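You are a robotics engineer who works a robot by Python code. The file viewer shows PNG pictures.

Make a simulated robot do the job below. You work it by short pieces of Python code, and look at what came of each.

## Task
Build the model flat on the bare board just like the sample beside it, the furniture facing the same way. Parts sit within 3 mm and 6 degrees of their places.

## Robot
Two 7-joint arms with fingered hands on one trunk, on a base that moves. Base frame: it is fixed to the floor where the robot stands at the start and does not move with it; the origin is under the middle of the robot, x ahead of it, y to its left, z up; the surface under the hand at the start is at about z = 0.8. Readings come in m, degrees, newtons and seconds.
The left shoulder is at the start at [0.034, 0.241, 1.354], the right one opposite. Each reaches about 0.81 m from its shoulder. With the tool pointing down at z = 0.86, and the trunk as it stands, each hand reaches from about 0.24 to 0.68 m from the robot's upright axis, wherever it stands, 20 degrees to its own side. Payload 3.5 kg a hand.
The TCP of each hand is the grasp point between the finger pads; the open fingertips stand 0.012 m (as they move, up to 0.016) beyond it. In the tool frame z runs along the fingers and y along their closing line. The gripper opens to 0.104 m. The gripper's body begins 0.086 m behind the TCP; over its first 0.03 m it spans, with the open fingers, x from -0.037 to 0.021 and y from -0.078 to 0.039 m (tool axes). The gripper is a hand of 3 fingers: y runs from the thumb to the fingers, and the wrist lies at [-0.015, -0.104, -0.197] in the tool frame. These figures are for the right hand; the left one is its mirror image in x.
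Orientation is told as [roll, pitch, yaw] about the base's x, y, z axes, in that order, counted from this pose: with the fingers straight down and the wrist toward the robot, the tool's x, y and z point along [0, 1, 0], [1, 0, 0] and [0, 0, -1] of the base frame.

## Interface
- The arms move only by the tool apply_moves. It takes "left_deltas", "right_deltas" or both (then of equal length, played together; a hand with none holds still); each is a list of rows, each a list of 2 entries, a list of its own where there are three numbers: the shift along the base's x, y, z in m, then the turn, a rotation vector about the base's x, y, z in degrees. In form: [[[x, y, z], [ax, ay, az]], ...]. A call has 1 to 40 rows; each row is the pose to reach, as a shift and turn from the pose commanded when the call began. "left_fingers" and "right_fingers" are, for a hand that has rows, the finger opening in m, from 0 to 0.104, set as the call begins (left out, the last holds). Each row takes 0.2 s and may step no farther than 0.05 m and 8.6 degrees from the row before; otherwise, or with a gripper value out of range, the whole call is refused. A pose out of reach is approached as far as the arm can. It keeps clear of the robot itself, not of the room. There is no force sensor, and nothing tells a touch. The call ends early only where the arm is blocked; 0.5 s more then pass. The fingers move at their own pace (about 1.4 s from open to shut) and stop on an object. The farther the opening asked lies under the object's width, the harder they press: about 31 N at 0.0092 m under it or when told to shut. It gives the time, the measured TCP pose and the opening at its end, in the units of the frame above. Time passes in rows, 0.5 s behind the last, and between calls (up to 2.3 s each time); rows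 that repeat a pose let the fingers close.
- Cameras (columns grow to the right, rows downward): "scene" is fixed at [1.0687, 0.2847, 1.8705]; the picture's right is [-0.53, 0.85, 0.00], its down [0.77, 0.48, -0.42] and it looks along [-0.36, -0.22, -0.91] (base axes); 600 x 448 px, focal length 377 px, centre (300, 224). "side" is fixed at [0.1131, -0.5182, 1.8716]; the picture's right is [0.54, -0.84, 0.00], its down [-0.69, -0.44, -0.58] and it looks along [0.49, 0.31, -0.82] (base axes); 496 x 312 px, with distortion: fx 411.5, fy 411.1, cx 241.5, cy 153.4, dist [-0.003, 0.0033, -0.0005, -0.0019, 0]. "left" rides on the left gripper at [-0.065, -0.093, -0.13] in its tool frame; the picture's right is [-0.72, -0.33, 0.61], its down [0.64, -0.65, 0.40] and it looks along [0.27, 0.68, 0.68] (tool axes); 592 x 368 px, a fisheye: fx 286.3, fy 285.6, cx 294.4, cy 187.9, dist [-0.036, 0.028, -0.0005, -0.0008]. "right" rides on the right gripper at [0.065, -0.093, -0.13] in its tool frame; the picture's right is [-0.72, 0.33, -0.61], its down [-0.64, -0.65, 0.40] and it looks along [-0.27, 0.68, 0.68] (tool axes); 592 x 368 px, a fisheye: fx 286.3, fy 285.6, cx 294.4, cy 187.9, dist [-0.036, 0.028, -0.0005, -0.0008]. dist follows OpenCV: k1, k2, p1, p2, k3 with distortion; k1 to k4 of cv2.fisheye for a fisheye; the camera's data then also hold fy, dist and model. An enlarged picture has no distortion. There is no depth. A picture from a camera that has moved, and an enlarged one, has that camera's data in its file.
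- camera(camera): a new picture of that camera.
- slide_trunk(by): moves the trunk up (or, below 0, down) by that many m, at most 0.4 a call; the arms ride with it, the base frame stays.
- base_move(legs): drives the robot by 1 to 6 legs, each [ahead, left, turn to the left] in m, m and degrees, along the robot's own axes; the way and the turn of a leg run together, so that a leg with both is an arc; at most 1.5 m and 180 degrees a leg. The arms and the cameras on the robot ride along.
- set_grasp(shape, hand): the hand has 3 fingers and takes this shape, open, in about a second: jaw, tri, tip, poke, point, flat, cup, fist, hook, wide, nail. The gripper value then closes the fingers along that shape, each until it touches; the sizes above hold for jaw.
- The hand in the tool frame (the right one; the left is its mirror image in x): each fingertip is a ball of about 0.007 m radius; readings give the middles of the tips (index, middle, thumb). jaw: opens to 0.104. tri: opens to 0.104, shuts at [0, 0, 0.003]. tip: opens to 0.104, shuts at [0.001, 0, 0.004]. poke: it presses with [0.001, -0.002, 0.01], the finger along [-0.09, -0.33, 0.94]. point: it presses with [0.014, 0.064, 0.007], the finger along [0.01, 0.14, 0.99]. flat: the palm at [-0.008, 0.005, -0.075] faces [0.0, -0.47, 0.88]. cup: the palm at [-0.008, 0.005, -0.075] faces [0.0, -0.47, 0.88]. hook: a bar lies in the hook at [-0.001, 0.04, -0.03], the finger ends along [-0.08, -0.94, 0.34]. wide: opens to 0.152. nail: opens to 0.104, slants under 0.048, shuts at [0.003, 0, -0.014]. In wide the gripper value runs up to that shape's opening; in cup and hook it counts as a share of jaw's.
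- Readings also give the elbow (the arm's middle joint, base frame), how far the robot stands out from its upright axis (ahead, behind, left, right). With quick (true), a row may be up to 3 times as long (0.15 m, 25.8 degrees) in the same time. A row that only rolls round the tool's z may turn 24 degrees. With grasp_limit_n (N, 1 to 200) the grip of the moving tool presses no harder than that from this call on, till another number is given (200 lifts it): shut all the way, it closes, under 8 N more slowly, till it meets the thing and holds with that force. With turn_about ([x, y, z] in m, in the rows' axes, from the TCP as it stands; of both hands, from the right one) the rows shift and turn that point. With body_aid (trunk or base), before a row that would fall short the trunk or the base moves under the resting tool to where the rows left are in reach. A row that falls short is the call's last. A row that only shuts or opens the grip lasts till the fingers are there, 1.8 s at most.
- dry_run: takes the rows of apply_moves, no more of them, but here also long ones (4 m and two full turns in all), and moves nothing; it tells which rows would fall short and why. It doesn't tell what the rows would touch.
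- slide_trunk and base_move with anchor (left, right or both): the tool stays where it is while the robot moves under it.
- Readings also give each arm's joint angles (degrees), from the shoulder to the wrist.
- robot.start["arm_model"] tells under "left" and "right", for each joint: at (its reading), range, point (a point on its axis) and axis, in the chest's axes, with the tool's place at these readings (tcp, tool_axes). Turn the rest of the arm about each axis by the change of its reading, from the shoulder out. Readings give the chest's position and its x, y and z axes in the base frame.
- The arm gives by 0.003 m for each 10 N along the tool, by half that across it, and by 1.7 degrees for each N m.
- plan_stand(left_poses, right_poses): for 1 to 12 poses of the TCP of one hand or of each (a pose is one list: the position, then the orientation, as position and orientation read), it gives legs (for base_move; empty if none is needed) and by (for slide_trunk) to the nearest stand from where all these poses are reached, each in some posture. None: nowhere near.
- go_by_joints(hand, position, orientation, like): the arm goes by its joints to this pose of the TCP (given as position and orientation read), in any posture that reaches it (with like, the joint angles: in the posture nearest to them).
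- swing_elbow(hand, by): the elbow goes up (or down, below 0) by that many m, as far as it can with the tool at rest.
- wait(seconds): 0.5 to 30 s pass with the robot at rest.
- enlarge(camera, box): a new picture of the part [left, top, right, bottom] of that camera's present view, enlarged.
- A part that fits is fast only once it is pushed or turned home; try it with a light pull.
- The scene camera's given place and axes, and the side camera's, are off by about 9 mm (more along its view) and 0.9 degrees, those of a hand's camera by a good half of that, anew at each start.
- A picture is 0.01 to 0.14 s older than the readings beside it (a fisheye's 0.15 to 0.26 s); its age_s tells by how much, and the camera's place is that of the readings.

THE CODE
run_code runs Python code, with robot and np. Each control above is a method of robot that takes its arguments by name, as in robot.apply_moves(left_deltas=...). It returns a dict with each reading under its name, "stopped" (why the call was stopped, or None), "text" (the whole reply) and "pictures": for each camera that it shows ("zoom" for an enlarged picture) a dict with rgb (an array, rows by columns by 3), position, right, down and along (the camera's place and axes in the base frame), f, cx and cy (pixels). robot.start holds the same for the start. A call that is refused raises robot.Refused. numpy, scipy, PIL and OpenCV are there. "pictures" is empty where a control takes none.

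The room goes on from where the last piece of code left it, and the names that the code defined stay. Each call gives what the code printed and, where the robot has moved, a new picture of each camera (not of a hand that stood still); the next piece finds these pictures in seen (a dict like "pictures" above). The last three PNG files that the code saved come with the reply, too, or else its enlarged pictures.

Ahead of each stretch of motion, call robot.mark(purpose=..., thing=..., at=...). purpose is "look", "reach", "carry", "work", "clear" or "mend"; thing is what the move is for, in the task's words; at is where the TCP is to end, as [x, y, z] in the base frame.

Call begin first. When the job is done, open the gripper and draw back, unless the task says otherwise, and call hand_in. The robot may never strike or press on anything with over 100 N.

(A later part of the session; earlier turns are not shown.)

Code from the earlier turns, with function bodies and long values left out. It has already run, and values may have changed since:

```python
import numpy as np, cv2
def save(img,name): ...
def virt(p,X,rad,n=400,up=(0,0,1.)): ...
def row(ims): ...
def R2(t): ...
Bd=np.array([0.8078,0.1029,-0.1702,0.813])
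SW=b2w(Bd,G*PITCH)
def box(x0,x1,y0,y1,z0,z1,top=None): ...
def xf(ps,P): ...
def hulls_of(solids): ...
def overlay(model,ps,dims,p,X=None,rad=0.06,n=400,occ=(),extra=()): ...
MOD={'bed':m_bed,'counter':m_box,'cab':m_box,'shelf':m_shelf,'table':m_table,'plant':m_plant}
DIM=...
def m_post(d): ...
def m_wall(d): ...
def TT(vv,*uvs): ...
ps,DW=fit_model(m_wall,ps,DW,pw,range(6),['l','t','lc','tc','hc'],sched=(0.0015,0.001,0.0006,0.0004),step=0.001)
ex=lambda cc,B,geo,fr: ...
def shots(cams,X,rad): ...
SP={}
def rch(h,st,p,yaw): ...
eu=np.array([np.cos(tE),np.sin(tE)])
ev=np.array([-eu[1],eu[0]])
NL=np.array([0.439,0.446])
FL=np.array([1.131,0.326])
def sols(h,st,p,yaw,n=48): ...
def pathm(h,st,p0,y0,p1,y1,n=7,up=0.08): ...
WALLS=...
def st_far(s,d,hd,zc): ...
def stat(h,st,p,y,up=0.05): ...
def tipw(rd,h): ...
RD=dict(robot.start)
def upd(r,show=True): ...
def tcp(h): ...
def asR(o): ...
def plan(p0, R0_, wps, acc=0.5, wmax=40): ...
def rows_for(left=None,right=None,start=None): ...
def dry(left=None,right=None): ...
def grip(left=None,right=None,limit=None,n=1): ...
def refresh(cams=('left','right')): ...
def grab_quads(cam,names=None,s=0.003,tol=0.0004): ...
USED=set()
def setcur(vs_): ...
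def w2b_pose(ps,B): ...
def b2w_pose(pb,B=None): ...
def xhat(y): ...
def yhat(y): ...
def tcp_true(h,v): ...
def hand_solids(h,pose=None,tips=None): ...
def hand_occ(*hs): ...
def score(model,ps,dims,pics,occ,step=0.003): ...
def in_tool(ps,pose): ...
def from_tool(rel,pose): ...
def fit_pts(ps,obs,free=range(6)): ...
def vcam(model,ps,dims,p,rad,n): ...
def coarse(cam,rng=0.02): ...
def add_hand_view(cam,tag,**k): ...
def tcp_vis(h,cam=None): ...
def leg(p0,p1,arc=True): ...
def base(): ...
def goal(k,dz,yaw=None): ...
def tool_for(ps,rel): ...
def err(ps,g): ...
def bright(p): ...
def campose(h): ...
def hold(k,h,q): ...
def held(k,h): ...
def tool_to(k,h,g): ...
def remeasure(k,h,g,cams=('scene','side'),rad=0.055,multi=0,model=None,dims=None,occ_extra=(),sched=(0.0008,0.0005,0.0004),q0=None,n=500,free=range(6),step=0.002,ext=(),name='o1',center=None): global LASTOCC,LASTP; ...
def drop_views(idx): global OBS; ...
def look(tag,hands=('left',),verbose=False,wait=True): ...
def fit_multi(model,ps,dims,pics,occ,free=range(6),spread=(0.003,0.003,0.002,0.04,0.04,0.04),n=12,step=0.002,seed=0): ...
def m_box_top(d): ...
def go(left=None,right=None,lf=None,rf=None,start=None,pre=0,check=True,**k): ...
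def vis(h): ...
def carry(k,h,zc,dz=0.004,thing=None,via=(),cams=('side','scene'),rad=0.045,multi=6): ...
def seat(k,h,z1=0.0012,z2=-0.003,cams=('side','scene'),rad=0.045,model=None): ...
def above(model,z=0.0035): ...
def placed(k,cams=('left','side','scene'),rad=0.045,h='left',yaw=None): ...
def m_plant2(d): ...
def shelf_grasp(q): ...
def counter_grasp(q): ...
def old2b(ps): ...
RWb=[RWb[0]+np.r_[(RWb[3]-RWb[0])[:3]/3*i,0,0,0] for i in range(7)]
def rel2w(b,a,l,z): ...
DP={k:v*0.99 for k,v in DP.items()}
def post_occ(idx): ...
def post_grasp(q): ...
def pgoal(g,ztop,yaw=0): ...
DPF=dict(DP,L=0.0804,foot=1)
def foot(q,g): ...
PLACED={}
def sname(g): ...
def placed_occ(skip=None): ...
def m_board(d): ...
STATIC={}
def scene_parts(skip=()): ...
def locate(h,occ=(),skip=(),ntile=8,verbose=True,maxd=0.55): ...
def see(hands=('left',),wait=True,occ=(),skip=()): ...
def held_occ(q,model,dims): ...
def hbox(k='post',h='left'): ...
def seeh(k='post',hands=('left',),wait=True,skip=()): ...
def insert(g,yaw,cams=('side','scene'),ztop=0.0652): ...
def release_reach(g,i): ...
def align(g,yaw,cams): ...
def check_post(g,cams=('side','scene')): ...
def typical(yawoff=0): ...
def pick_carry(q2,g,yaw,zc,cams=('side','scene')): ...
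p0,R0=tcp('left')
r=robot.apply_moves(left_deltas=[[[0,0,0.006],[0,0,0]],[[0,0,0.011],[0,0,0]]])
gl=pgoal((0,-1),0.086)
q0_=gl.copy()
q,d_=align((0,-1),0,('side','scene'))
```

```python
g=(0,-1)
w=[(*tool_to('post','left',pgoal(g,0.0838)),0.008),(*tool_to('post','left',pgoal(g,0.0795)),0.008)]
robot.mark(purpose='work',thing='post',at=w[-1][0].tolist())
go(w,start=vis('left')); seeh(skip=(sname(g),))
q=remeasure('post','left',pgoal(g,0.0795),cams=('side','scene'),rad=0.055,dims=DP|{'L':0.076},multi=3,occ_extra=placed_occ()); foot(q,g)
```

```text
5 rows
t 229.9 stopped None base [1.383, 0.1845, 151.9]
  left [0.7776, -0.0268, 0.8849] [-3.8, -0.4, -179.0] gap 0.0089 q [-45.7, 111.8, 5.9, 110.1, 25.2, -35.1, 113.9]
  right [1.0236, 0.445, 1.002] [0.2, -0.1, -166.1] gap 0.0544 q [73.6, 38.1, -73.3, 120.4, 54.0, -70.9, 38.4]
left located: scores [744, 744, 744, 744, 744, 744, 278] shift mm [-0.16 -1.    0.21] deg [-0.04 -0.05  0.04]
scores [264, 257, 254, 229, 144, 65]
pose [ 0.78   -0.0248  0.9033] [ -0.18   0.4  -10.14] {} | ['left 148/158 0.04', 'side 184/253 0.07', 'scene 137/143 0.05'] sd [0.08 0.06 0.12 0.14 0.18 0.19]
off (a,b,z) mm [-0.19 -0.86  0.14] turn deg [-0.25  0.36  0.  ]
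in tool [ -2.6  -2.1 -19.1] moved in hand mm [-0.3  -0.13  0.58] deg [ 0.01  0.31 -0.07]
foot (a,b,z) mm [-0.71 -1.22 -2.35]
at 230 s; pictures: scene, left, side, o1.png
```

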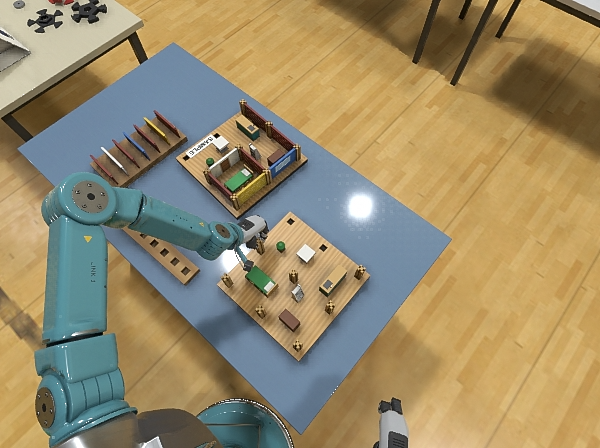

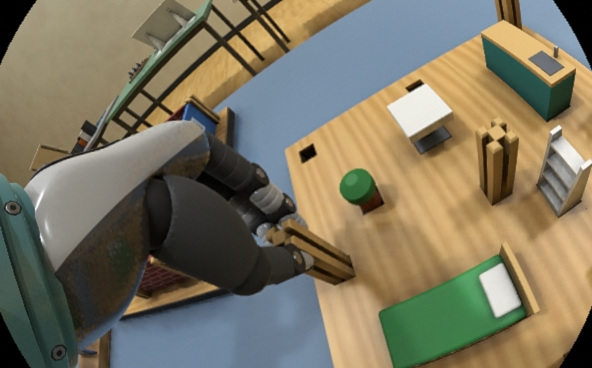

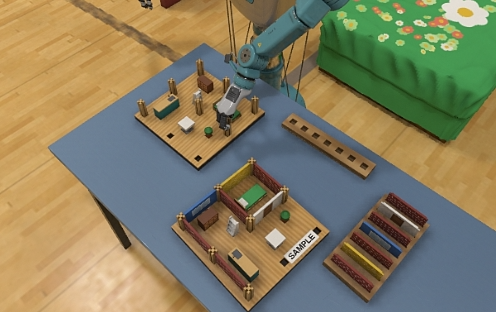

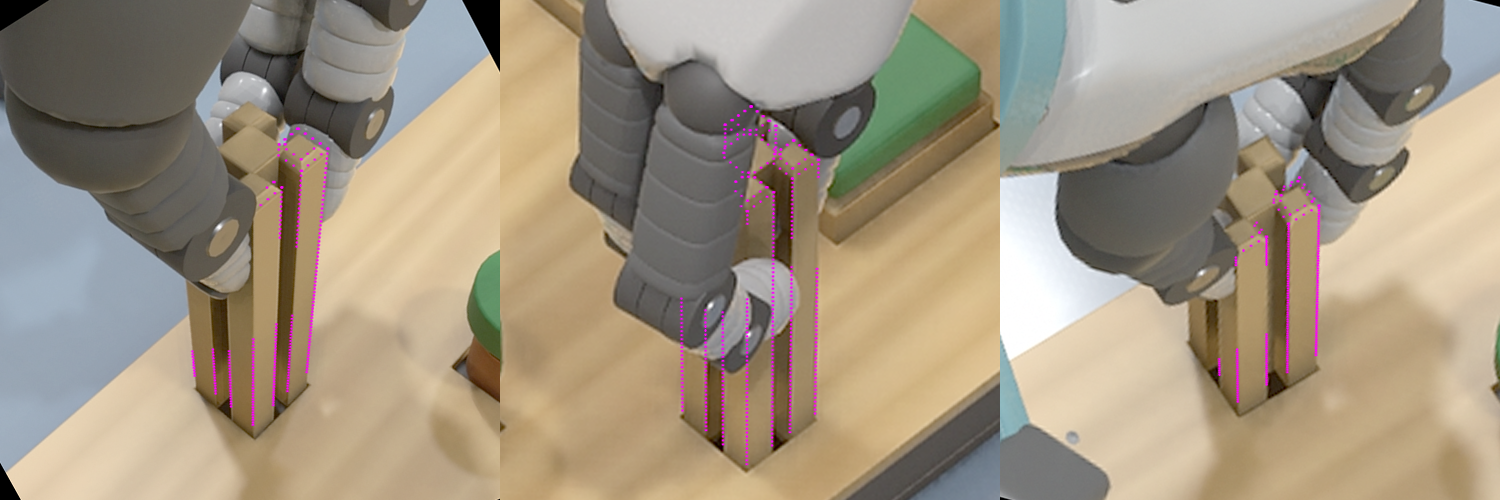

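```python
w=[(*tool_to('post','left',pgoal(g,0.076)),0.015),(*tool_to('post','left',pgoal(g,0.0652)),0.025)]
robot.mark(purpose='work',thing='post',at=w[-1][0].tolist())
go(w,start=vis('left')); seeh(skip=(sname(g),))
q=remeasure('post','left',pgoal(g,0.0662),cams=('side','scene'),rad=0.055,dims=DP|{'L':0.063},multi=3,occ_extra=placed_occ()); foot(q,g)
```

```text
4 rows
t 231.6 stopped None base [1.383, 0.1845, 151.9]
  left [0.7775, -0.0242, 0.8718] [-4.1, -0.2, -179.0] gap 0.0089 q [-51.2, 112.0, 9.6, 108.2, 23.4, -34.5, 115.8]
  right [1.024, 0.4451, 1.0022] [0.2, -0.1, -166.1] gap 0.0544 q [73.6, 38.1, -73.3, 120.4, 54.0, -70.9, 38.4]
left located: scores [602, 602, 602, 602, 602, 594, 295] shift mm [ 0.59 -0.12  1.02] deg [-0.09  0.03  0.01]
scores [161, 160, 159, 158, 150, 48]
pose [ 0.78   -0.0232  0.89  ] [ -1.03   0.47 -11.05] {} | ['left 86/87 0.06', 'side 129/218 0.12', 'scene 76/81 0.08'] sd [0.09 0.08 0.15 0.24 0.32 0.25]
off (a,b,z) mm [-0.43  0.71  0.17] turn deg [-1.1   0.28 -0.9 ]
in tool [ -2.9  -2.4 -19. ] moved in hand mm [ 0.3   0.36 -0.06] deg [-1.12  0.44 -0.92]
foot (a,b,z) mm [ -0.84  -0.86 -15.62]
at 232 s; pictures: scene, left, side, o1.png
```

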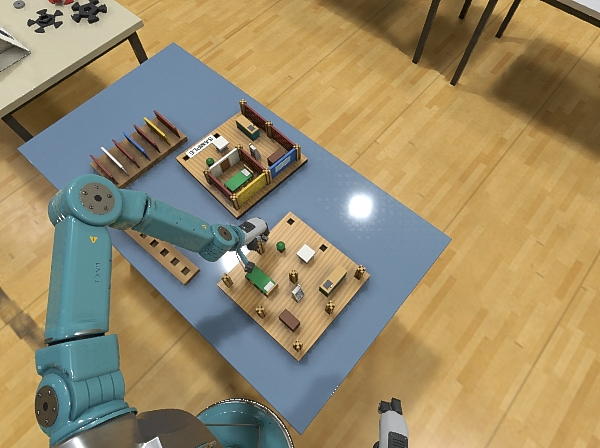

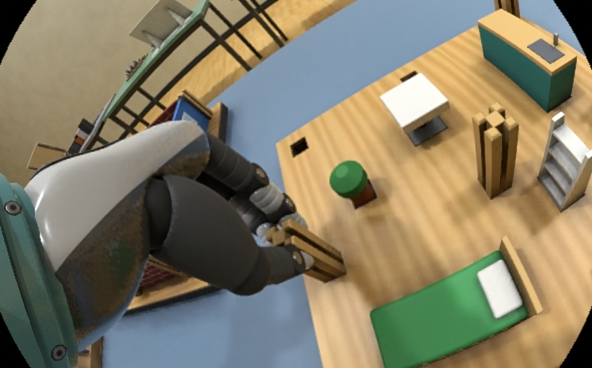

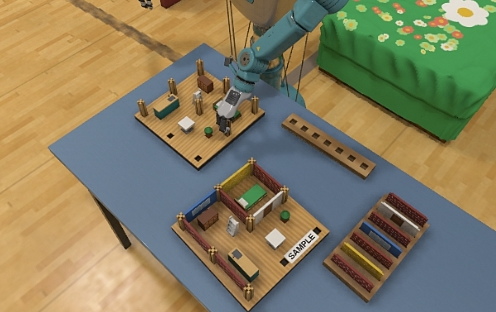

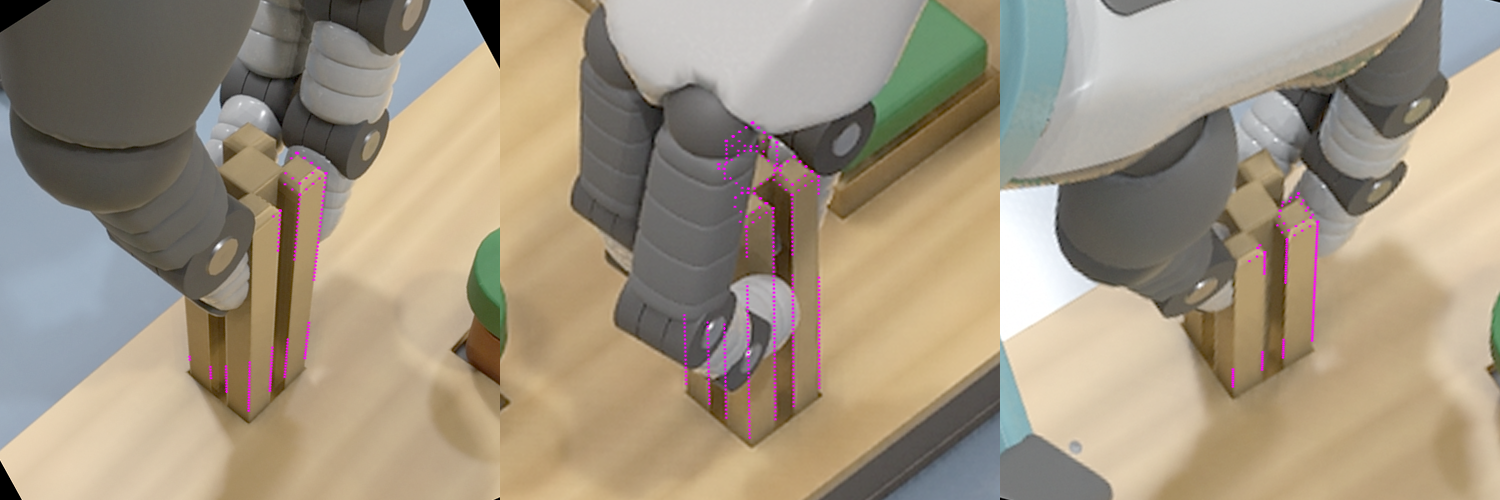

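```python
print(DW); print(WALLS); print(np.array(RWb).round(4)); print(DP,DPF); print(MOD.keys(),DIM.keys())
```

```text
{'l': np.float64(0.12182219057139675), 't': np.float64(0.004079298036538501), 'lc': np.float64(0.10906400288568766), 'tc': np.float64(0.006809380392639217), 'hc': np.float64(0.0028810191992334816), 'L': 0.044}
[('yellow', (1, -0.5), 0), ('blue', (1, 0.5), 0), ('white', (0, -0.5), 0), ('brick', (0.5, 1), 1), ('brick', (-0.5, 1), 1), ('brick', (0.5, -1), 1), ('brick', (0.5, 0), 1)]
[[-0.1168 -0.6841  0.0459 -0.0021  0.0006  1.5388]
 [-0.0748 -0.6855  0.0459 -0.0021  0.0006  1.5388]
 [-0.0328 -0.6869  0.0459 -0.0021  0.0006  1.5388]
 [ 0.0092 -0.6883  0.0458 -0.0021  0.0006  1.5388]
 [ 0.0512 -0.6897  0.0458 -0.0021  0.0006  1.5388]
 [ 0.0932 -0.6911  0.0458 -0.0021  0.0006  1.5388]
 [ 0.1352 -0.6925  0.0457 -0.0021  0.0006  1.5388]]
{'w': np.float64(0.018024892835213798), 'g': np.float64(0.004765891060603165), 'c': np.float64(0.00136799736158805), 'ci': np.float64(0.0009300866931666064), 'k': np.float64(0.008016610209924611), 'L': 0.075} {'w': np.float64(0.018024892835213798), 'g': np.float64(0.004765891060603165), 'c': np.float64(0.00136799736158805), 'ci': np.float64(0.0009300866931666064), 'k': np.float64(0.008016610209924611), 'L': 0.0804, 'foot': 1}
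dict_keys(['bed', 'counter', 'cab', 'shelf', 'table', 'plant', 'post']) dict_keys(['bed', 'counter', 'cab', 'shelf', 'table', 'plant', 'post'])
at 232 s; pictures: none, as the robot has not moved
```

```python
c=b2w_pose(RWb[3])[:3]
pics=[bright(p) for p in shots(['side','scene'],c,0.17)]
save(row([virt(p,c,0.17,n=750)['rgb'] for p in pics]),'o1')
S_,E_=m_wall(DW|{'foot':1}); print(len(S_),len(E_)); 
for e in E_: print(np.round(np.array(e)*1000,1).tolist())
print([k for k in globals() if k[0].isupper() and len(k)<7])
```

```text
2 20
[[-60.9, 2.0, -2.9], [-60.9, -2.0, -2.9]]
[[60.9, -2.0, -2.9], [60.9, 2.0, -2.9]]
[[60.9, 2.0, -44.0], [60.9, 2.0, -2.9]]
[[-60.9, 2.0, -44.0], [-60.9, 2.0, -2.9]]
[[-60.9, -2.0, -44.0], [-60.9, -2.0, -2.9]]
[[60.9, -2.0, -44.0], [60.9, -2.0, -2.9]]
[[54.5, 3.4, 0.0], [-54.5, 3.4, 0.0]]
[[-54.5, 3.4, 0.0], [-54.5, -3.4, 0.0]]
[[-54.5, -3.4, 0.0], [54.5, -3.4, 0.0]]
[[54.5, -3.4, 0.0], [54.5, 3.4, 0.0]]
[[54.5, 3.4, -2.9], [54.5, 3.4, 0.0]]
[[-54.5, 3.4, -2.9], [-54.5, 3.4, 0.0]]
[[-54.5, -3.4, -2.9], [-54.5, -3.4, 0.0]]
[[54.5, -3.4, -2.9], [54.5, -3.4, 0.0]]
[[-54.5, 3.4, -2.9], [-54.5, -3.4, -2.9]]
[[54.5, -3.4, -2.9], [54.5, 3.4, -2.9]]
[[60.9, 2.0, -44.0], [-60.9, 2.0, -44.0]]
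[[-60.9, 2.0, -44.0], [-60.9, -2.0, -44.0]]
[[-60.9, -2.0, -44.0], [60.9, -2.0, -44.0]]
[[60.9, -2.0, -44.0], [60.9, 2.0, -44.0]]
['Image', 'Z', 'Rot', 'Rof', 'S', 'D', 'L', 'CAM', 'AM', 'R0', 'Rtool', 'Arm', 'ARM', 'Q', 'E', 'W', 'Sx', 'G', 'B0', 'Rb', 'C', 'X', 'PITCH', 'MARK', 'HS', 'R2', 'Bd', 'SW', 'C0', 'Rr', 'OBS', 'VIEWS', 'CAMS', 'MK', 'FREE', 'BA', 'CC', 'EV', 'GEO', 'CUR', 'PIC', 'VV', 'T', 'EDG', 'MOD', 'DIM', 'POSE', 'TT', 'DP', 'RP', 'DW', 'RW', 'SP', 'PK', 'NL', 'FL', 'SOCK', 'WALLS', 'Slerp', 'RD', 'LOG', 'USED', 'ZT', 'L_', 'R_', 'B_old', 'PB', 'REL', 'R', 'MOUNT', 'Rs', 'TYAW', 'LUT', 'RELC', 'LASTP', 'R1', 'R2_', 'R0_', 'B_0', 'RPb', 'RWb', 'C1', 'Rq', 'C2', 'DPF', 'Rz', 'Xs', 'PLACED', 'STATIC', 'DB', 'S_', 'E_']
at 232 s; pictures: o1.png
```

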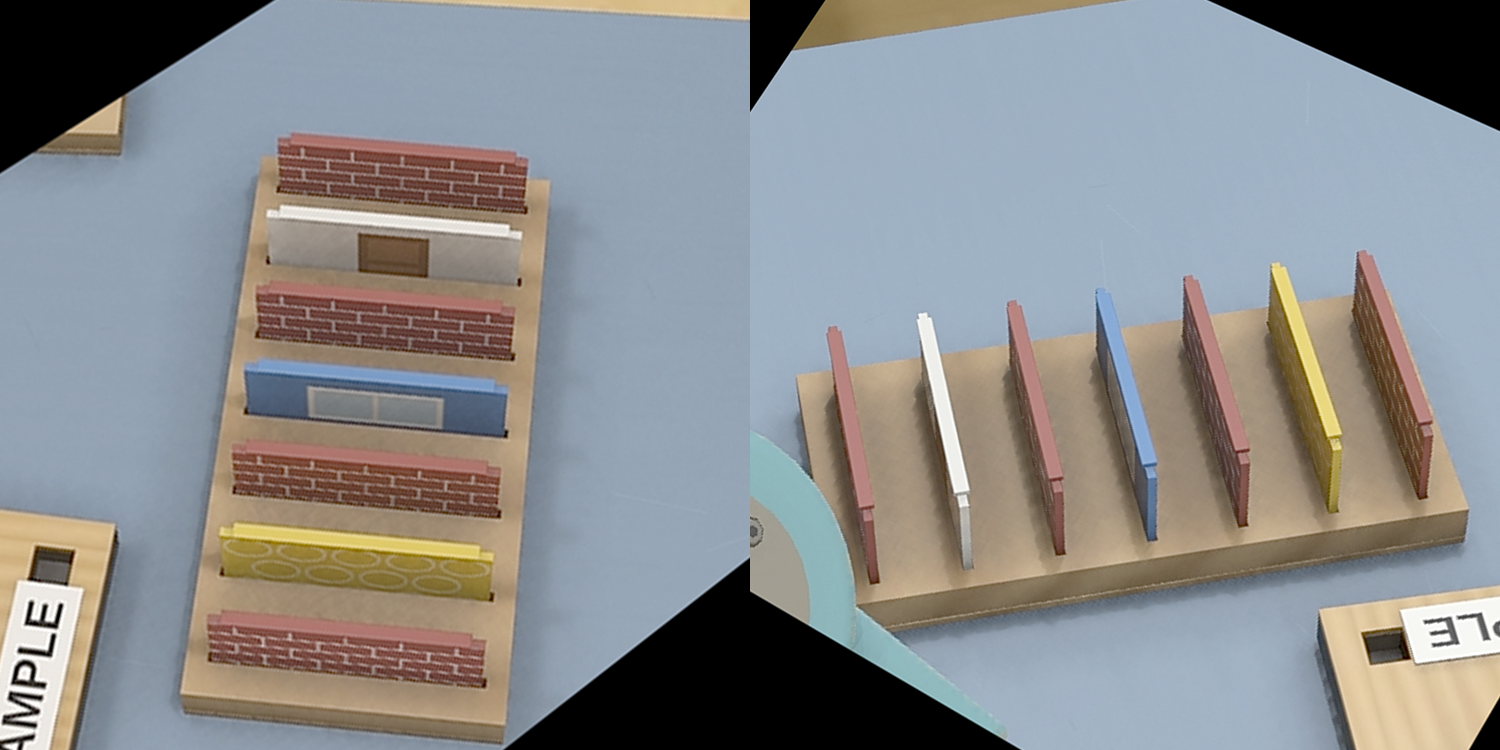

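```python
DW0=dict(DW); DWs={k:(v*0.99 if k!='L' else 0.042) for k,v in DW.items()}
def wall_occ(Q,skip=None,H=0.045): return hulls_of([xf(q_,box(-.0603,.0603,-.002,.002,-H,-0.003)) for j,q_ in Q.items() if j!=skip]+[xf(q_,box(-.054,.054,-.0034,.0034,-0.003,0)) for j,q_ in Q.items() if j!=skip])
RWq={i:b2w_pose(RWb[i]) for i in range(7)}
ims=[]; RP_={}
for i in range(7):
    q=RWq[i]; pics=[bright(p) for p in shots(['side','scene'],q[:3]-[0,0,0.02],0.075)]; RP_[i]=pics
    occ=wall_occ(RWq,i)
    q2=fit_multi(m_wall,q,DWs,pics,occ,n=4,free=[0,1,2,3,5],spread=(0.001,0.001,0.001,0.01,0,0.01)); print(i,(1000*(q2-q)[:3]).round(2))
    RWq[i]=q2
    if i in (1,5,6): ims.append(np.concatenate([overlay(m_wall,q2,DWs,p,rad=0.072,n=500,occ=occ) for p in pics],0))
save(row(ims),'o1')
print(np.array([w2b_pose(RWq[i],Bd) for i in range(7)]).round(4))
```

```text
scores [198, 198, 198, 198, 198, 198, 198, 129]
pose [ 0.5679 -0.5488  0.8698] [-0.02  0.06 77.95] {} | ['side 168/181 0.07', 'scene 174/179 0.03'] sd [0.03 0.05 0.08 0.1  0.04]
0 [ 0.14 -0.    0.14]
scores [222, 222, 222, 222, 222, 222, 222, 222]
pose [ 0.609  -0.5576  0.8695] [ 0.01  0.06 77.95] {} | ['side 179/181 0.03', 'scene 175/179 0.03'] sd [0.02 0.05 0.06 0.09 0.03]
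1 [ 0.16 -0.   -0.05]
scores [197, 197, 197, 197, 197, 197, 197, 135]
pose [ 0.65   -0.5663  0.8697] [-0.09  0.06 77.98] {} | ['side 174/181 0.08', 'scene 177/179 0.04'] sd [0.03 0.06 0.08 0.12 0.04]
2 [0.07 0.09 0.15]
scores [217, 217, 217, 217, 217, 217, 217, 134]
pose [ 0.6911 -0.5751  0.8696] [-0.01  0.06 77.95] {} | ['side 179/181 0.04', 'scene 175/180 0.03'] sd [0.03 0.05 0.07 0.1  0.04]
3 [0.08 0.07 0.11]
scores [181, 181, 181, 181, 181, 181, 181, 136]
pose [ 0.7321 -0.5838  0.8697] [-0.07  0.06 77.94] {} | ['side 171/181 0.06', 'scene 151/180 0.07'] sd [0.03 0.05 0.08 0.11 0.05]
4 [-0.07  0.15  0.24]
scores [211, 211, 211, 211, 211, 211, 211, 211]
pose [ 0.7733 -0.5926  0.8697] [-0.07  0.06 77.91] {} | ['side 178/181 0.05', 'scene 168/178 0.08'] sd [0.03 0.05 0.09 0.11 0.04]
5 [0.03 0.1  0.22]
scores [192, 191, 191, 191, 191, 190, 189, 151]
pose [ 0.8142 -0.6013  0.87  ] [-0.12  0.06 77.88] {} | ['side 176/181 0.05', 'scene 154/174 0.10'] sd [0.04 0.06 0.09 0.12 0.05]
6 [-0.15  0.2   0.59]
[[-0.1167 -0.684   0.0461 -0.0005  0.0009  1.5376]
 [-0.0746 -0.6855  0.0459  0.0001  0.001   1.5375]
 [-0.0327 -0.6868  0.046  -0.0017  0.0007  1.538 ]
 [ 0.0093 -0.6882  0.0459 -0.0004  0.0009  1.5375]
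 [ 0.0511 -0.6896  0.046  -0.0014  0.0007  1.5374]
 [ 0.0932 -0.691   0.046  -0.0013  0.0007  1.5369]
 [ 0.1351 -0.6924  0.0463 -0.0022  0.0006  1.5364]]
at 232 s; pictures: o1.png
```

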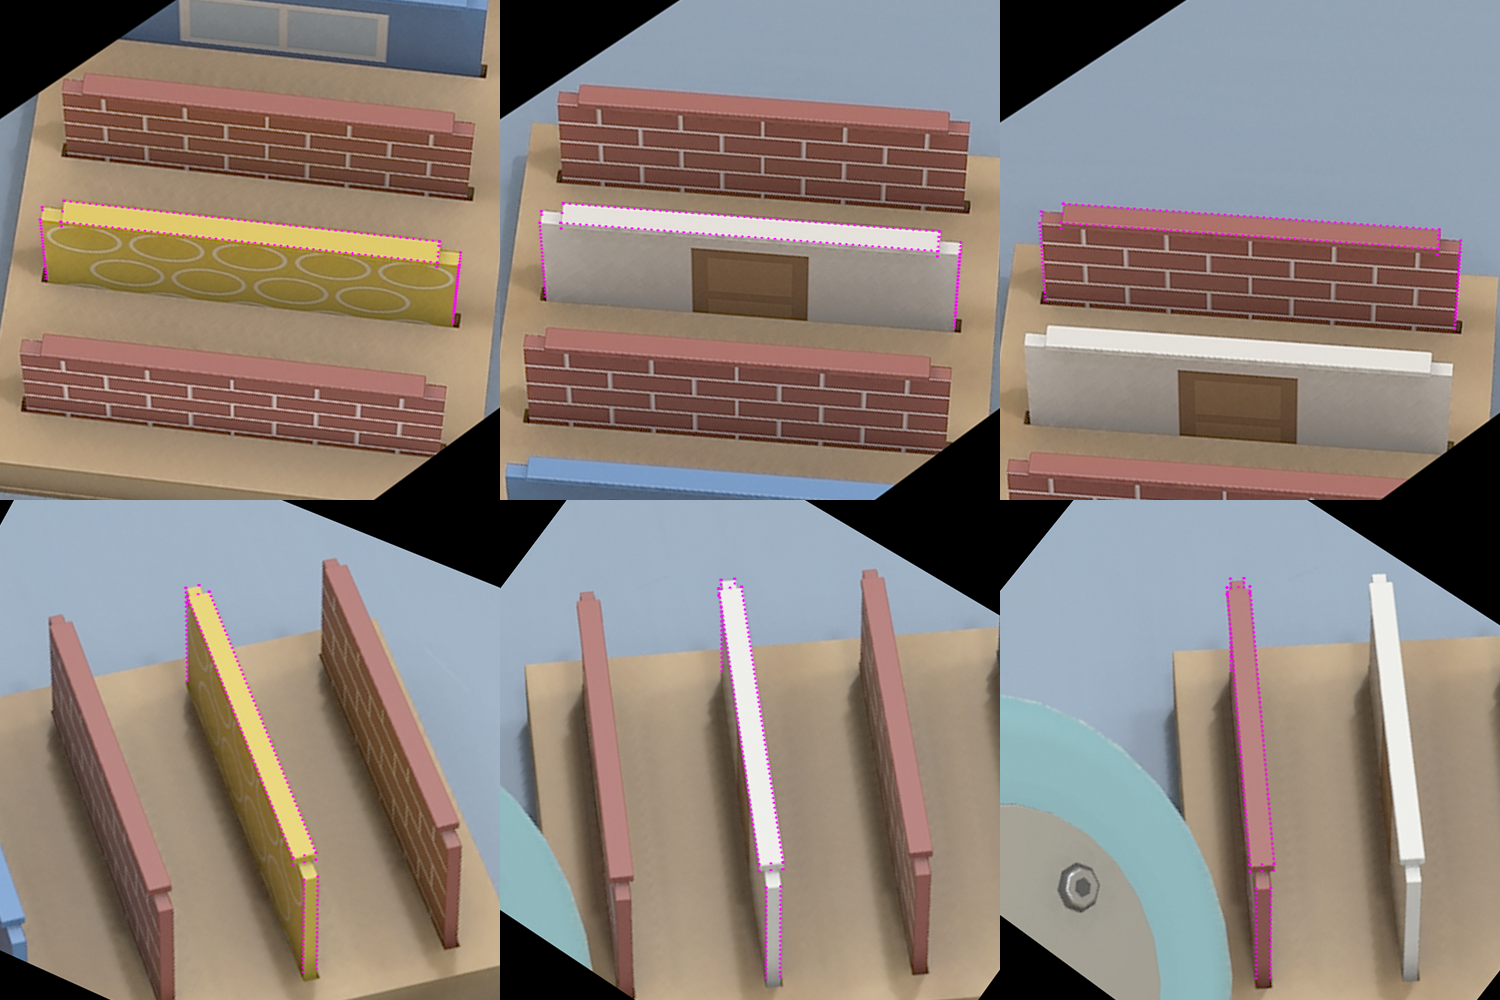

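```python
print(SP, SW if 'SW' in globals() else None)
c=np.array([0.545,-0.21,0.85])
try:
    c=np.r_[SP[:2],0.85] if np.ndim(SP)==1 else c
except Exception as e: print(e)
pics=[bright(p) for p in shots(['side','scene'],c,0.22)]
save(row([virt(p,c,0.22,n=800)['rgb'] for p in pics]),'o1')
```

```text
{(-1, 0): array([ 0.4105, -0.2313,  0.8917,  0.    ,  0.    , -0.2448])} [[ 0.6553 -0.0048  0.813 ]
 [ 0.7854 -0.0272  0.813 ]
 [ 0.9155 -0.0496  0.813 ]
 [ 0.6777  0.1253  0.813 ]
 [ 0.8078  0.1029  0.813 ]
 [ 0.9379  0.0805  0.813 ]
 [ 0.7001  0.2554  0.813 ]
 [ 0.8302  0.233   0.813 ]
 [ 0.9603  0.2106  0.813 ]]
at 232 s; pictures: o1.png
```

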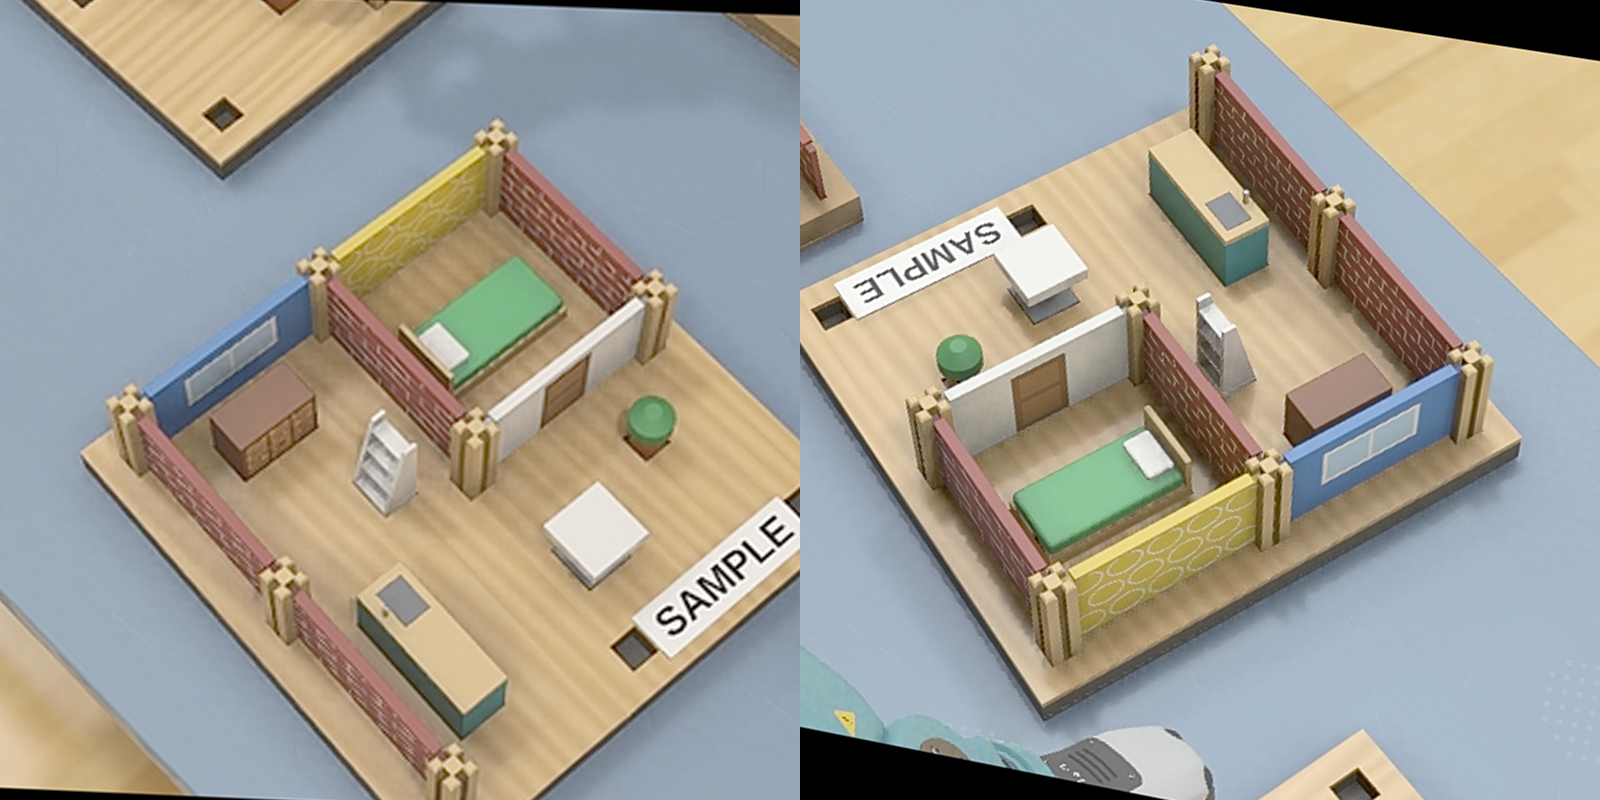

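```python
Sd=np.array([0.5366,-0.2628,-0.2448,Bd[3]])
def spose(g,z,yaw): 
    c,s=np.cos(Sd[2]),np.sin(Sd[2]); a,b=np.array(g)*0.13
    return np.array([Sd[0]+c*a-s*b,Sd[1]+s*a+c*b,Sd[3]+z,0,0,Sd[2]+np.radians(yaw)])
def m_cap(d):
    S,E=m_wall(d); return S,[e for e in E if min(e[0][2],e[1][2])>-0.004 and max(abs(e[0][0]),abs(e[1][0]))<0.056]
ims=[]; SWq={}
for g_ in [(-0.5,1),(0.5,1),(0.5,0)]:
    q=spose(g_,0.062,0); pics=[bright(p) for p in shots(['side','scene'],q[:3]-[0,0,0.02],0.08)]
    q2=fit_multi(m_cap,q,DWs,pics,(),n=10,free=[0,1,2,5],spread=(0.003,0.003,0.003,0,0,0.01)); SWq[g_]=q2; print(g_,'top over board',q2[2]-Bd[3])
    ims.append(np.concatenate([overlay(m_wall,q2,DWs|{'L':q2[2]-Bd[3],'foot':1},p,rad=0.08,n=500) for p in pics],0))
save(row(ims),'o1')
```

```text
scores [140, 140, 140, 140, 140, 140, 140, 140, 140, 140, 140, 134, 134, 127, 92, 83, 70, 25, 16, 3]
pose [ 0.5075 -0.1212  0.8869] [  0.     0.   -13.92] {} | ['side 115/118 0.04', 'scene 118/118 0.03'] sd [0.12 0.04 0.06 0.05]
(-0.5, 1) top over board 0.063192018629874
scores [151, 151, 151, 151, 151, 151, 151, 151, 151, 151, 143, 139, 138, 108, 95, 83, 77, 31, 9, 7]
pose [ 0.6337 -0.1525  0.8867] [  0.     0.   -13.91] {} | ['side 116/118 0.02', 'scene 117/118 0.02'] sd [0.1  0.03 0.05 0.05]
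(0.5, 1) top over board 0.06306445521733772
scores [145, 145, 145, 145, 145, 145, 145, 145, 145, 145, 137, 134, 133, 99, 84, 80, 76, 18, 8, 4]
pose [ 0.6022 -0.2787  0.8867] [  0.     0.   -13.91] {} | ['side 116/118 0.02', 'scene 113/118 0.03'] sd [0.13 0.04 0.05 0.05]
(0.5, 0) top over board 0.06301318618707052
at 232 s; pictures: o1.png
```

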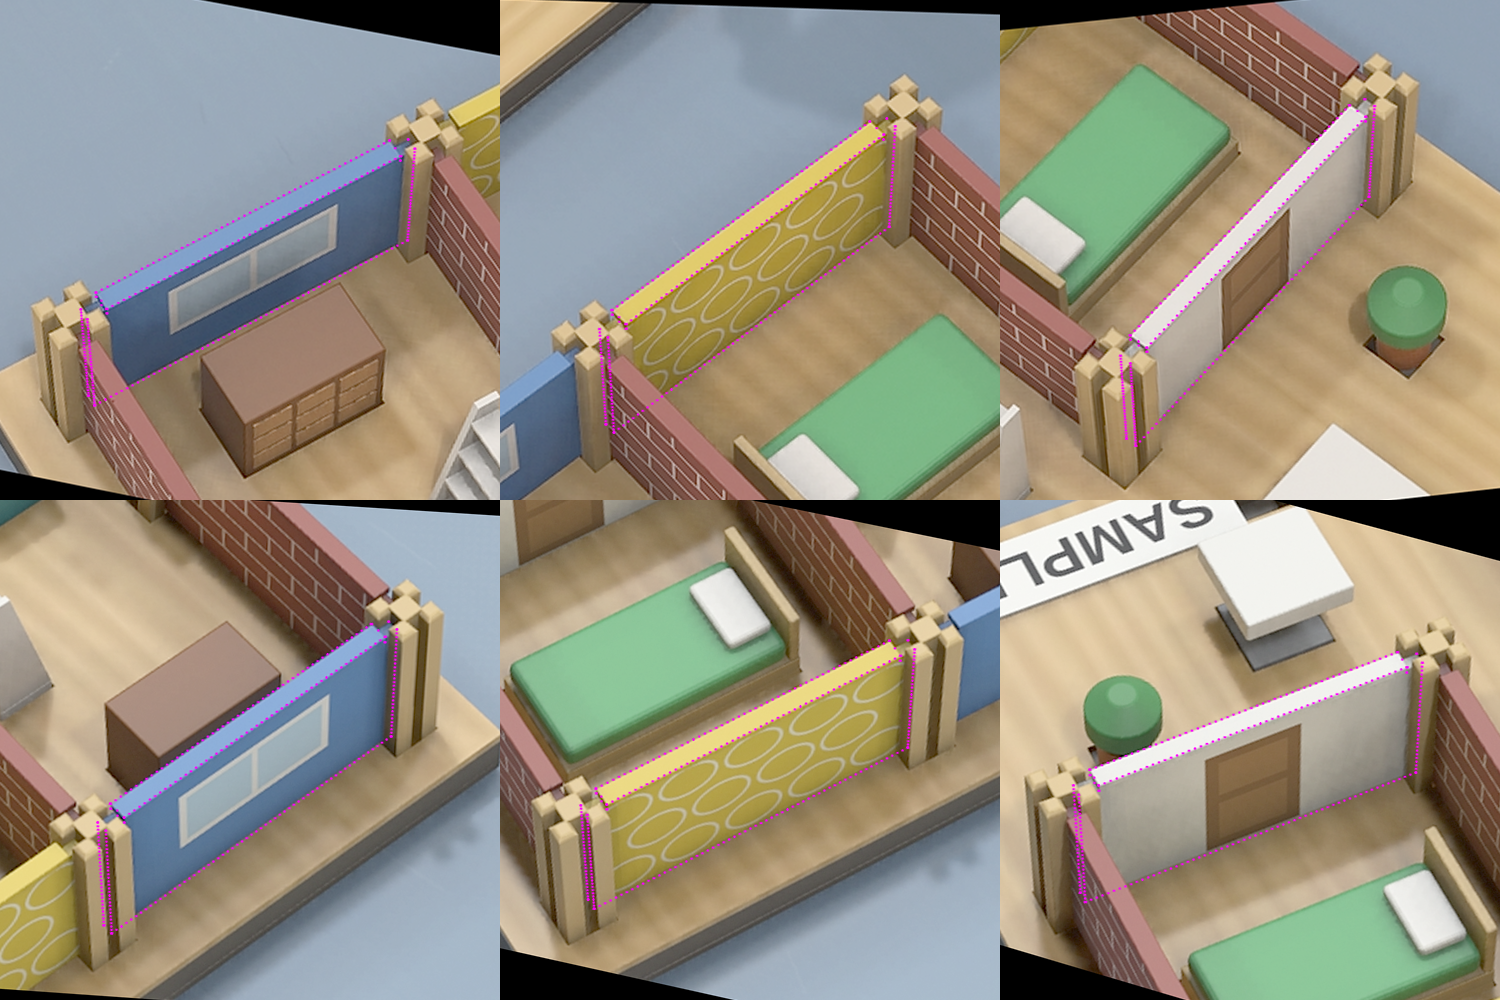

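```python
refresh(('right',))
p,Rr=tcp_vis('left')
pics=[bright(q_) for q_ in shots(['right','side','scene'],p+[0,0,0.02],0.065)]
ims=[]
for P_ in pics:
    v=virt(P_,p+[0,0,0.02],0.065,n=520); im=v['rgb'].copy()
    for y in np.arange(-0.05,0.051,0.01):
        for z in np.arange(-0.05,0.011,0.01):
            X_=p+Rr@np.array([0,y,z]); d=X_-v['position']; u=(v['cx']+v['f']*d@v['right']/(d@v['along']),v['cy']+v['f']*d@v['down']/(d@v['along']))
            cv2.circle(im,(int(u[0]),int(u[1])),3 if abs(y)<1e-6 or abs(z)<1e-6 else 2,(255,0,0) if abs(y)<1e-6 or abs(z)<1e-6 else (255,255,0),-1)
    ims.append(im)
save(row(ims),'o1')
```

```text
at 232 s; pictures: o1.png
```

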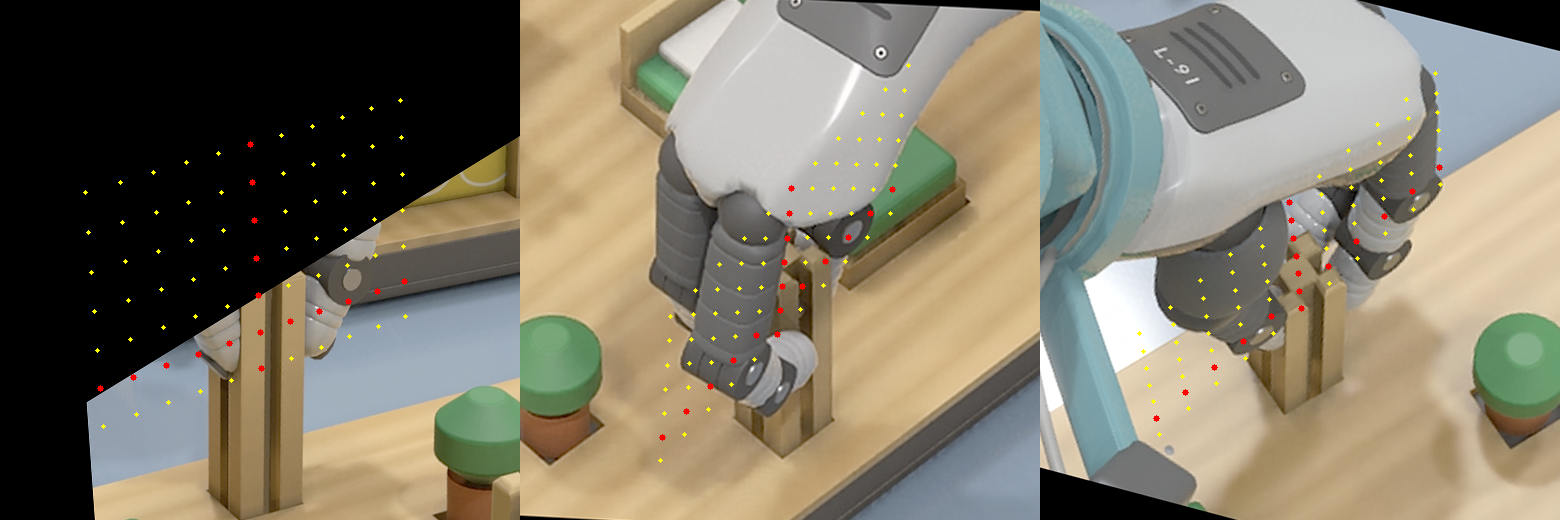

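```python
for g_,q_ in PLACED.items(): print(g_,end=' '); err(q_,pgoal(g_,0.0662))
print(RD.keys()); 
ORDER=[(6,(0.5,-1),0),(5,(0,-0.5),90),(4,(0.5,0),0),(3,(1,0.5),90),(2,(0.5,1),0),(1,(1,-0.5),90),(0,(-0.5,1),0)]
byaw=np.degrees(Bd[2])
def marg(st,full=False):
    out=[]
    for i,g_,wy in ORDER:
        a=RWq[i][:3]-[0,0,0.004]; b=pgoal(g_,0.059)[:3]; yb=byaw+90+wy
        out.append((stat('left',st,a,168,0.1),stat('left',st,b,yb,0.09))+((int(pathm('left',st,a,168,b,yb,up=0.1)),) if full else ()))
    return out
print('now',marg((*base()[:2],base()[2],1.243)))
import time; t=time.time()
for s in (0.36,0.40,0.44,0.48):
    for hd in (115,123,131,140,150):
        st=st_far(s,0.22,hd,1.243); m=marg(st); print(s,hd,np.round(st[:2],3),np.min(m),m)
        if time.time()-t>100: break
```

```text
(1, -1) off (a,b,z) mm [ 0.11  0.01 -0.01] turn deg [-0.17  0.11  0.17]
(-1, 1) off (a,b,z) mm [ 0.09 -0.01 -0.08] turn deg [ 0.01 -0.01  0.12]
(0, 1) off (a,b,z) mm [ 0.12  0.09 -0.07] turn deg [-0.07  0.12  0.54]
(1, 1) off (a,b,z) mm [0.1  0.   0.07] turn deg [0.   0.   0.57]
(0, 0) off (a,b,z) mm [ 0.2  -0.18 -0.18] turn deg [ 0.    0.   -0.79]
(1, 0) off (a,b,z) mm [ 0.01 -0.07  0.06] turn deg [ 0.    0.   -1.42]
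dict_keys(['stopped', 'text', 'clock', 'left_position', 'left_orientation', 'left_finger_gap', 'left_shape', 'left_fingertips', 'left_joint angles', 'left_elbow', 'right_position', 'right_orientation', 'right_finger_gap', 'right_shape', 'right_fingertips', 'right_joint angles', 'right_elbow', 'trunk travel left (down, up)', 'robot x, y, heading', 'stands out', 'chest position', 'chest axes', 'pictures', 'arm_model', "left joints allow a turn about the tool's z of", "right joints allow a turn about the tool's z of", 'cut short'])
now [(-1, 15), (-1, 0), (-1, 7), (-1, 23), (-1, 5), (-1, 16), (-1, -1)]
0.36 115 [ 1.287 -0.066] -1 [(14, 8), (-1, 23), (-1, 13), (-1, 37), (-1, 2), (-1, 18), (-1, 10)]
0.36 123 [ 1.287 -0.066] -1 [(18, 10), (15, 24), (-1, 8), (-1, 36), (-1, -1), (-1, 25), (-1, -1)]
0.36 131 [ 1.287 -0.066] -1 [(24, 7), (22, 23), (-1, 2), (-1, 33), (-1, 3), (-1, 33), (-1, -1)]
0.36 140 [ 1.287 -0.066] -1 [(30, 1), (24, 22), (-1, -1), (-1, 30), (-1, -1), (-1, 34), (-1, -1)]
0.36 150 [ 1.287 -0.066] -1 [(32, -1), (14, -1), (-1, 3), (-1, 18), (-1, -1), (-1, 29), (-1, -1)]
0.4 115 [ 1.28  -0.106] -1 [(11, 13), (16, 26), (12, 11), (-1, 36), (-1, -1), (-1, 23), (-1, -1)]
0.4 123 [ 1.28  -0.106] -1 [(20, 10), (19, 26), (18, 5), (-1, 35), (-1, 1), (-1, 31), (-1, -1)]
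0.4 131 [ 1.28  -0.106] -1 [(27, 6), (27, 24), (24, -1), (-1, 31), (-1, -1), (-1, 35), (-1, -1)]
0.4 140 [ 1.28  -0.106] -1 [(33, 0), (30, 19), (22, -1), (-1, 26), (-1, -1), (-1, 33), (-1, -1)]
0.4 150 [ 1.28  -0.106] -1 [(33, -1), (29, -1), (2, 6), (-1, -1), (-1, -1), (-1, 28), (-1, -1)]
0.44 115 [ 1.273 -0.145] -1 [(13, 14), (15, 26), (15, 8), (13, 35), (-1, 0), (-1, 29), (-1, -1)]
0.44 123 [ 1.273 -0.145] -1 [(24, 10), (24, 25), (23, 1), (21, 34), (-1, -1), (-1, 37), (-1, -1)]
0.44 131 [ 1.273 -0.145] -1 [(30, 5), (31, 22), (29, -1), (21, 29), (-1, -1), (-1, 35), (-1, -1)]
0.44 140 [ 1.273 -0.145] -1 [(35, -1), (32, -1), (28, 4), (13, 3), (-1, -1), (-1, 32), (-1, -1)]
0.44 150 [ 1.273 -0.145] -1 [(33, -1), (30, -1), (24, -1), (-1, -1), (-1, -1), (-1, 28), (-1, -1)]
0.48 115 [ 1.266 -0.184] -1 [(17, 13), (17, 28), (19, 3), (17, 33), (10, -1), (-1, 37), (-1, -1)]
0.48 123 [ 1.266 -0.184] -1 [(26, 9), (27, 23), (26, -1), (24, 30), (14, -1), (-1, 36), (-1, -1)]
0.48 131 [ 1.266 -0.184] -1 [(32, 3), (31, 18), (29, 2), (26, 11), (8, -1), (-1, 33), (-1, -1)]
0.48 140 [ 1.266 -0.184] -1 [(34, -1), (33, -1), (30, -1), (25, -1), (-1, -1), (-1, 31), (-1, -1)]
0.48 150 [ 1.266 -0.184] -1 [(34, 2), (30, -1), (26, -1), (12, -1), (-1, -1), (-1, 21), (-1, -1)]
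at 232 s; pictures: none, as the robot has not moved
```

```python
print(FL,NL,eu,ev, RD['chest position'],RD['trunk travel left (down, up)'],RD['stands out'])
for zc in (1.16,1.243,1.30):
  st=st_far(0.44,0.22,131,zc)
  print(zc,[[stat('left',st,RWq[i][:3]+[0,0,dz],168,0.0) for dz in (0,0.05,0.1)] for i in range(7)])
print([ (RWq[i][:3].round(3)) for i in (0,6)])
```

```text
[1.131 0.326] [0.439 0.446] [ 0.9854 -0.1702] [0.1702 0.9854] [1.3547, 0.2019, 1.2428] [-0.339, 0.415] [0.508, 0.24, 0.59, 0.473]
1.16 [[-1, -1, -1], [-1, -1, -1], [8, 15, 11], [27, 23, 21], [31, 29, 25], [36, 33, 29], [38, 35, 32]]
1.243 [[-1, -1, -1], [-1, -1, -1], [-1, -1, 12], [22, 27, 25], [29, 33, 30], [31, 35, 33], [30, 35, 39]]
1.3 [[-1, -1, -1], [-1, -1, -1], [-1, -1, -1], [-1, 20, 27], [25, 29, 32], [26, 30, 34], [28, 30, 34]]
[array([ 0.568, -0.549,  0.87 ]), array([ 0.814, -0.601,  0.87 ])]
at 232 s; pictures: none, as the robot has not moved
```

```python
ORDER=[(6,(-0.5,1),0),(5,(0,-0.5),90),(4,(0.5,1),0),(3,(1,0.5),90),(2,(0.5,0),0),(1,(1,-0.5),90),(0,(0.5,-1),0)]
t=time.time(); RES={}
for zc in (1.12,1.18,1.243):
  for s in (0.34,0.38,0.42,0.46,0.50,0.54,0.58):
    for hd in (110,120,130,140,150,160,170,180):
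        st=st_far(s,0.22,hd,zc); RES[(zc,s,hd)]=np.array(marg(st))
print(time.time()-t)
for grp in ([0],[1],[2],[3],[4],[5],[6],[0,1,2,3],[0,1,2],[4,5,6],[3,4,5,6],[1,2,3,4,5,6],list(range(7))):
    b=sorted(RES,key=lambda k:-RES[k][grp].min())[:3]; print(grp,[(k,int(RES[k][grp].min())) for k in b])
```

```text
14.767667293548584
[0] [((1.243, 0.34, 120), 11), ((1.18, 0.34, 120), 8), ((1.243, 0.38, 110), 8)]
[1] [((1.18, 0.38, 110), 24), ((1.243, 0.38, 130), 24), ((1.243, 0.42, 130), 24)]
[2] [((1.18, 0.38, 130), 5), ((1.243, 0.38, 130), 4), ((1.12, 0.34, 140), 3)]
[3] [((1.18, 0.54, 110), 27), ((1.18, 0.5, 110), 26), ((1.243, 0.46, 130), 26)]
[4] [((1.18, 0.46, 110), 7), ((1.12, 0.46, 110), 5), ((1.12, 0.46, 140), 5)]
[5] [((1.243, 0.58, 120), 22), ((1.18, 0.58, 110), 21), ((1.18, 0.54, 110), 18)]
[6] [((1.18, 0.58, 110), 7), ((1.12, 0.58, 110), 6), ((1.18, 0.58, 120), 3)]
[0, 1, 2, 3] [((1.12, 0.34, 110), -1), ((1.12, 0.34, 120), -1), ((1.12, 0.34, 130), -1)]
[0, 1, 2] [((1.12, 0.38, 110), 1), ((1.12, 0.34, 110), -1), ((1.12, 0.34, 120), -1)]
[4, 5, 6] [((1.12, 0.34, 110), -1), ((1.12, 0.34, 120), -1), ((1.12, 0.34, 130), -1)]
[3, 4, 5, 6] [((1.12, 0.34, 110), -1), ((1.12, 0.34, 120), -1), ((1.12, 0.34, 130), -1)]
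[1, 2, 3, 4, 5, 6] [((1.12, 0.34, 110), -1), ((1.12, 0.34, 120), -1), ((1.12, 0.34, 130), -1)]
[0, 1, 2, 3, 4, 5, 6] [((1.12, 0.34, 110), -1), ((1.12, 0.34, 120), -1), ((1.12, 0.34, 130), -1)]
at 232 s; pictures: none, as the robot has not moved
```

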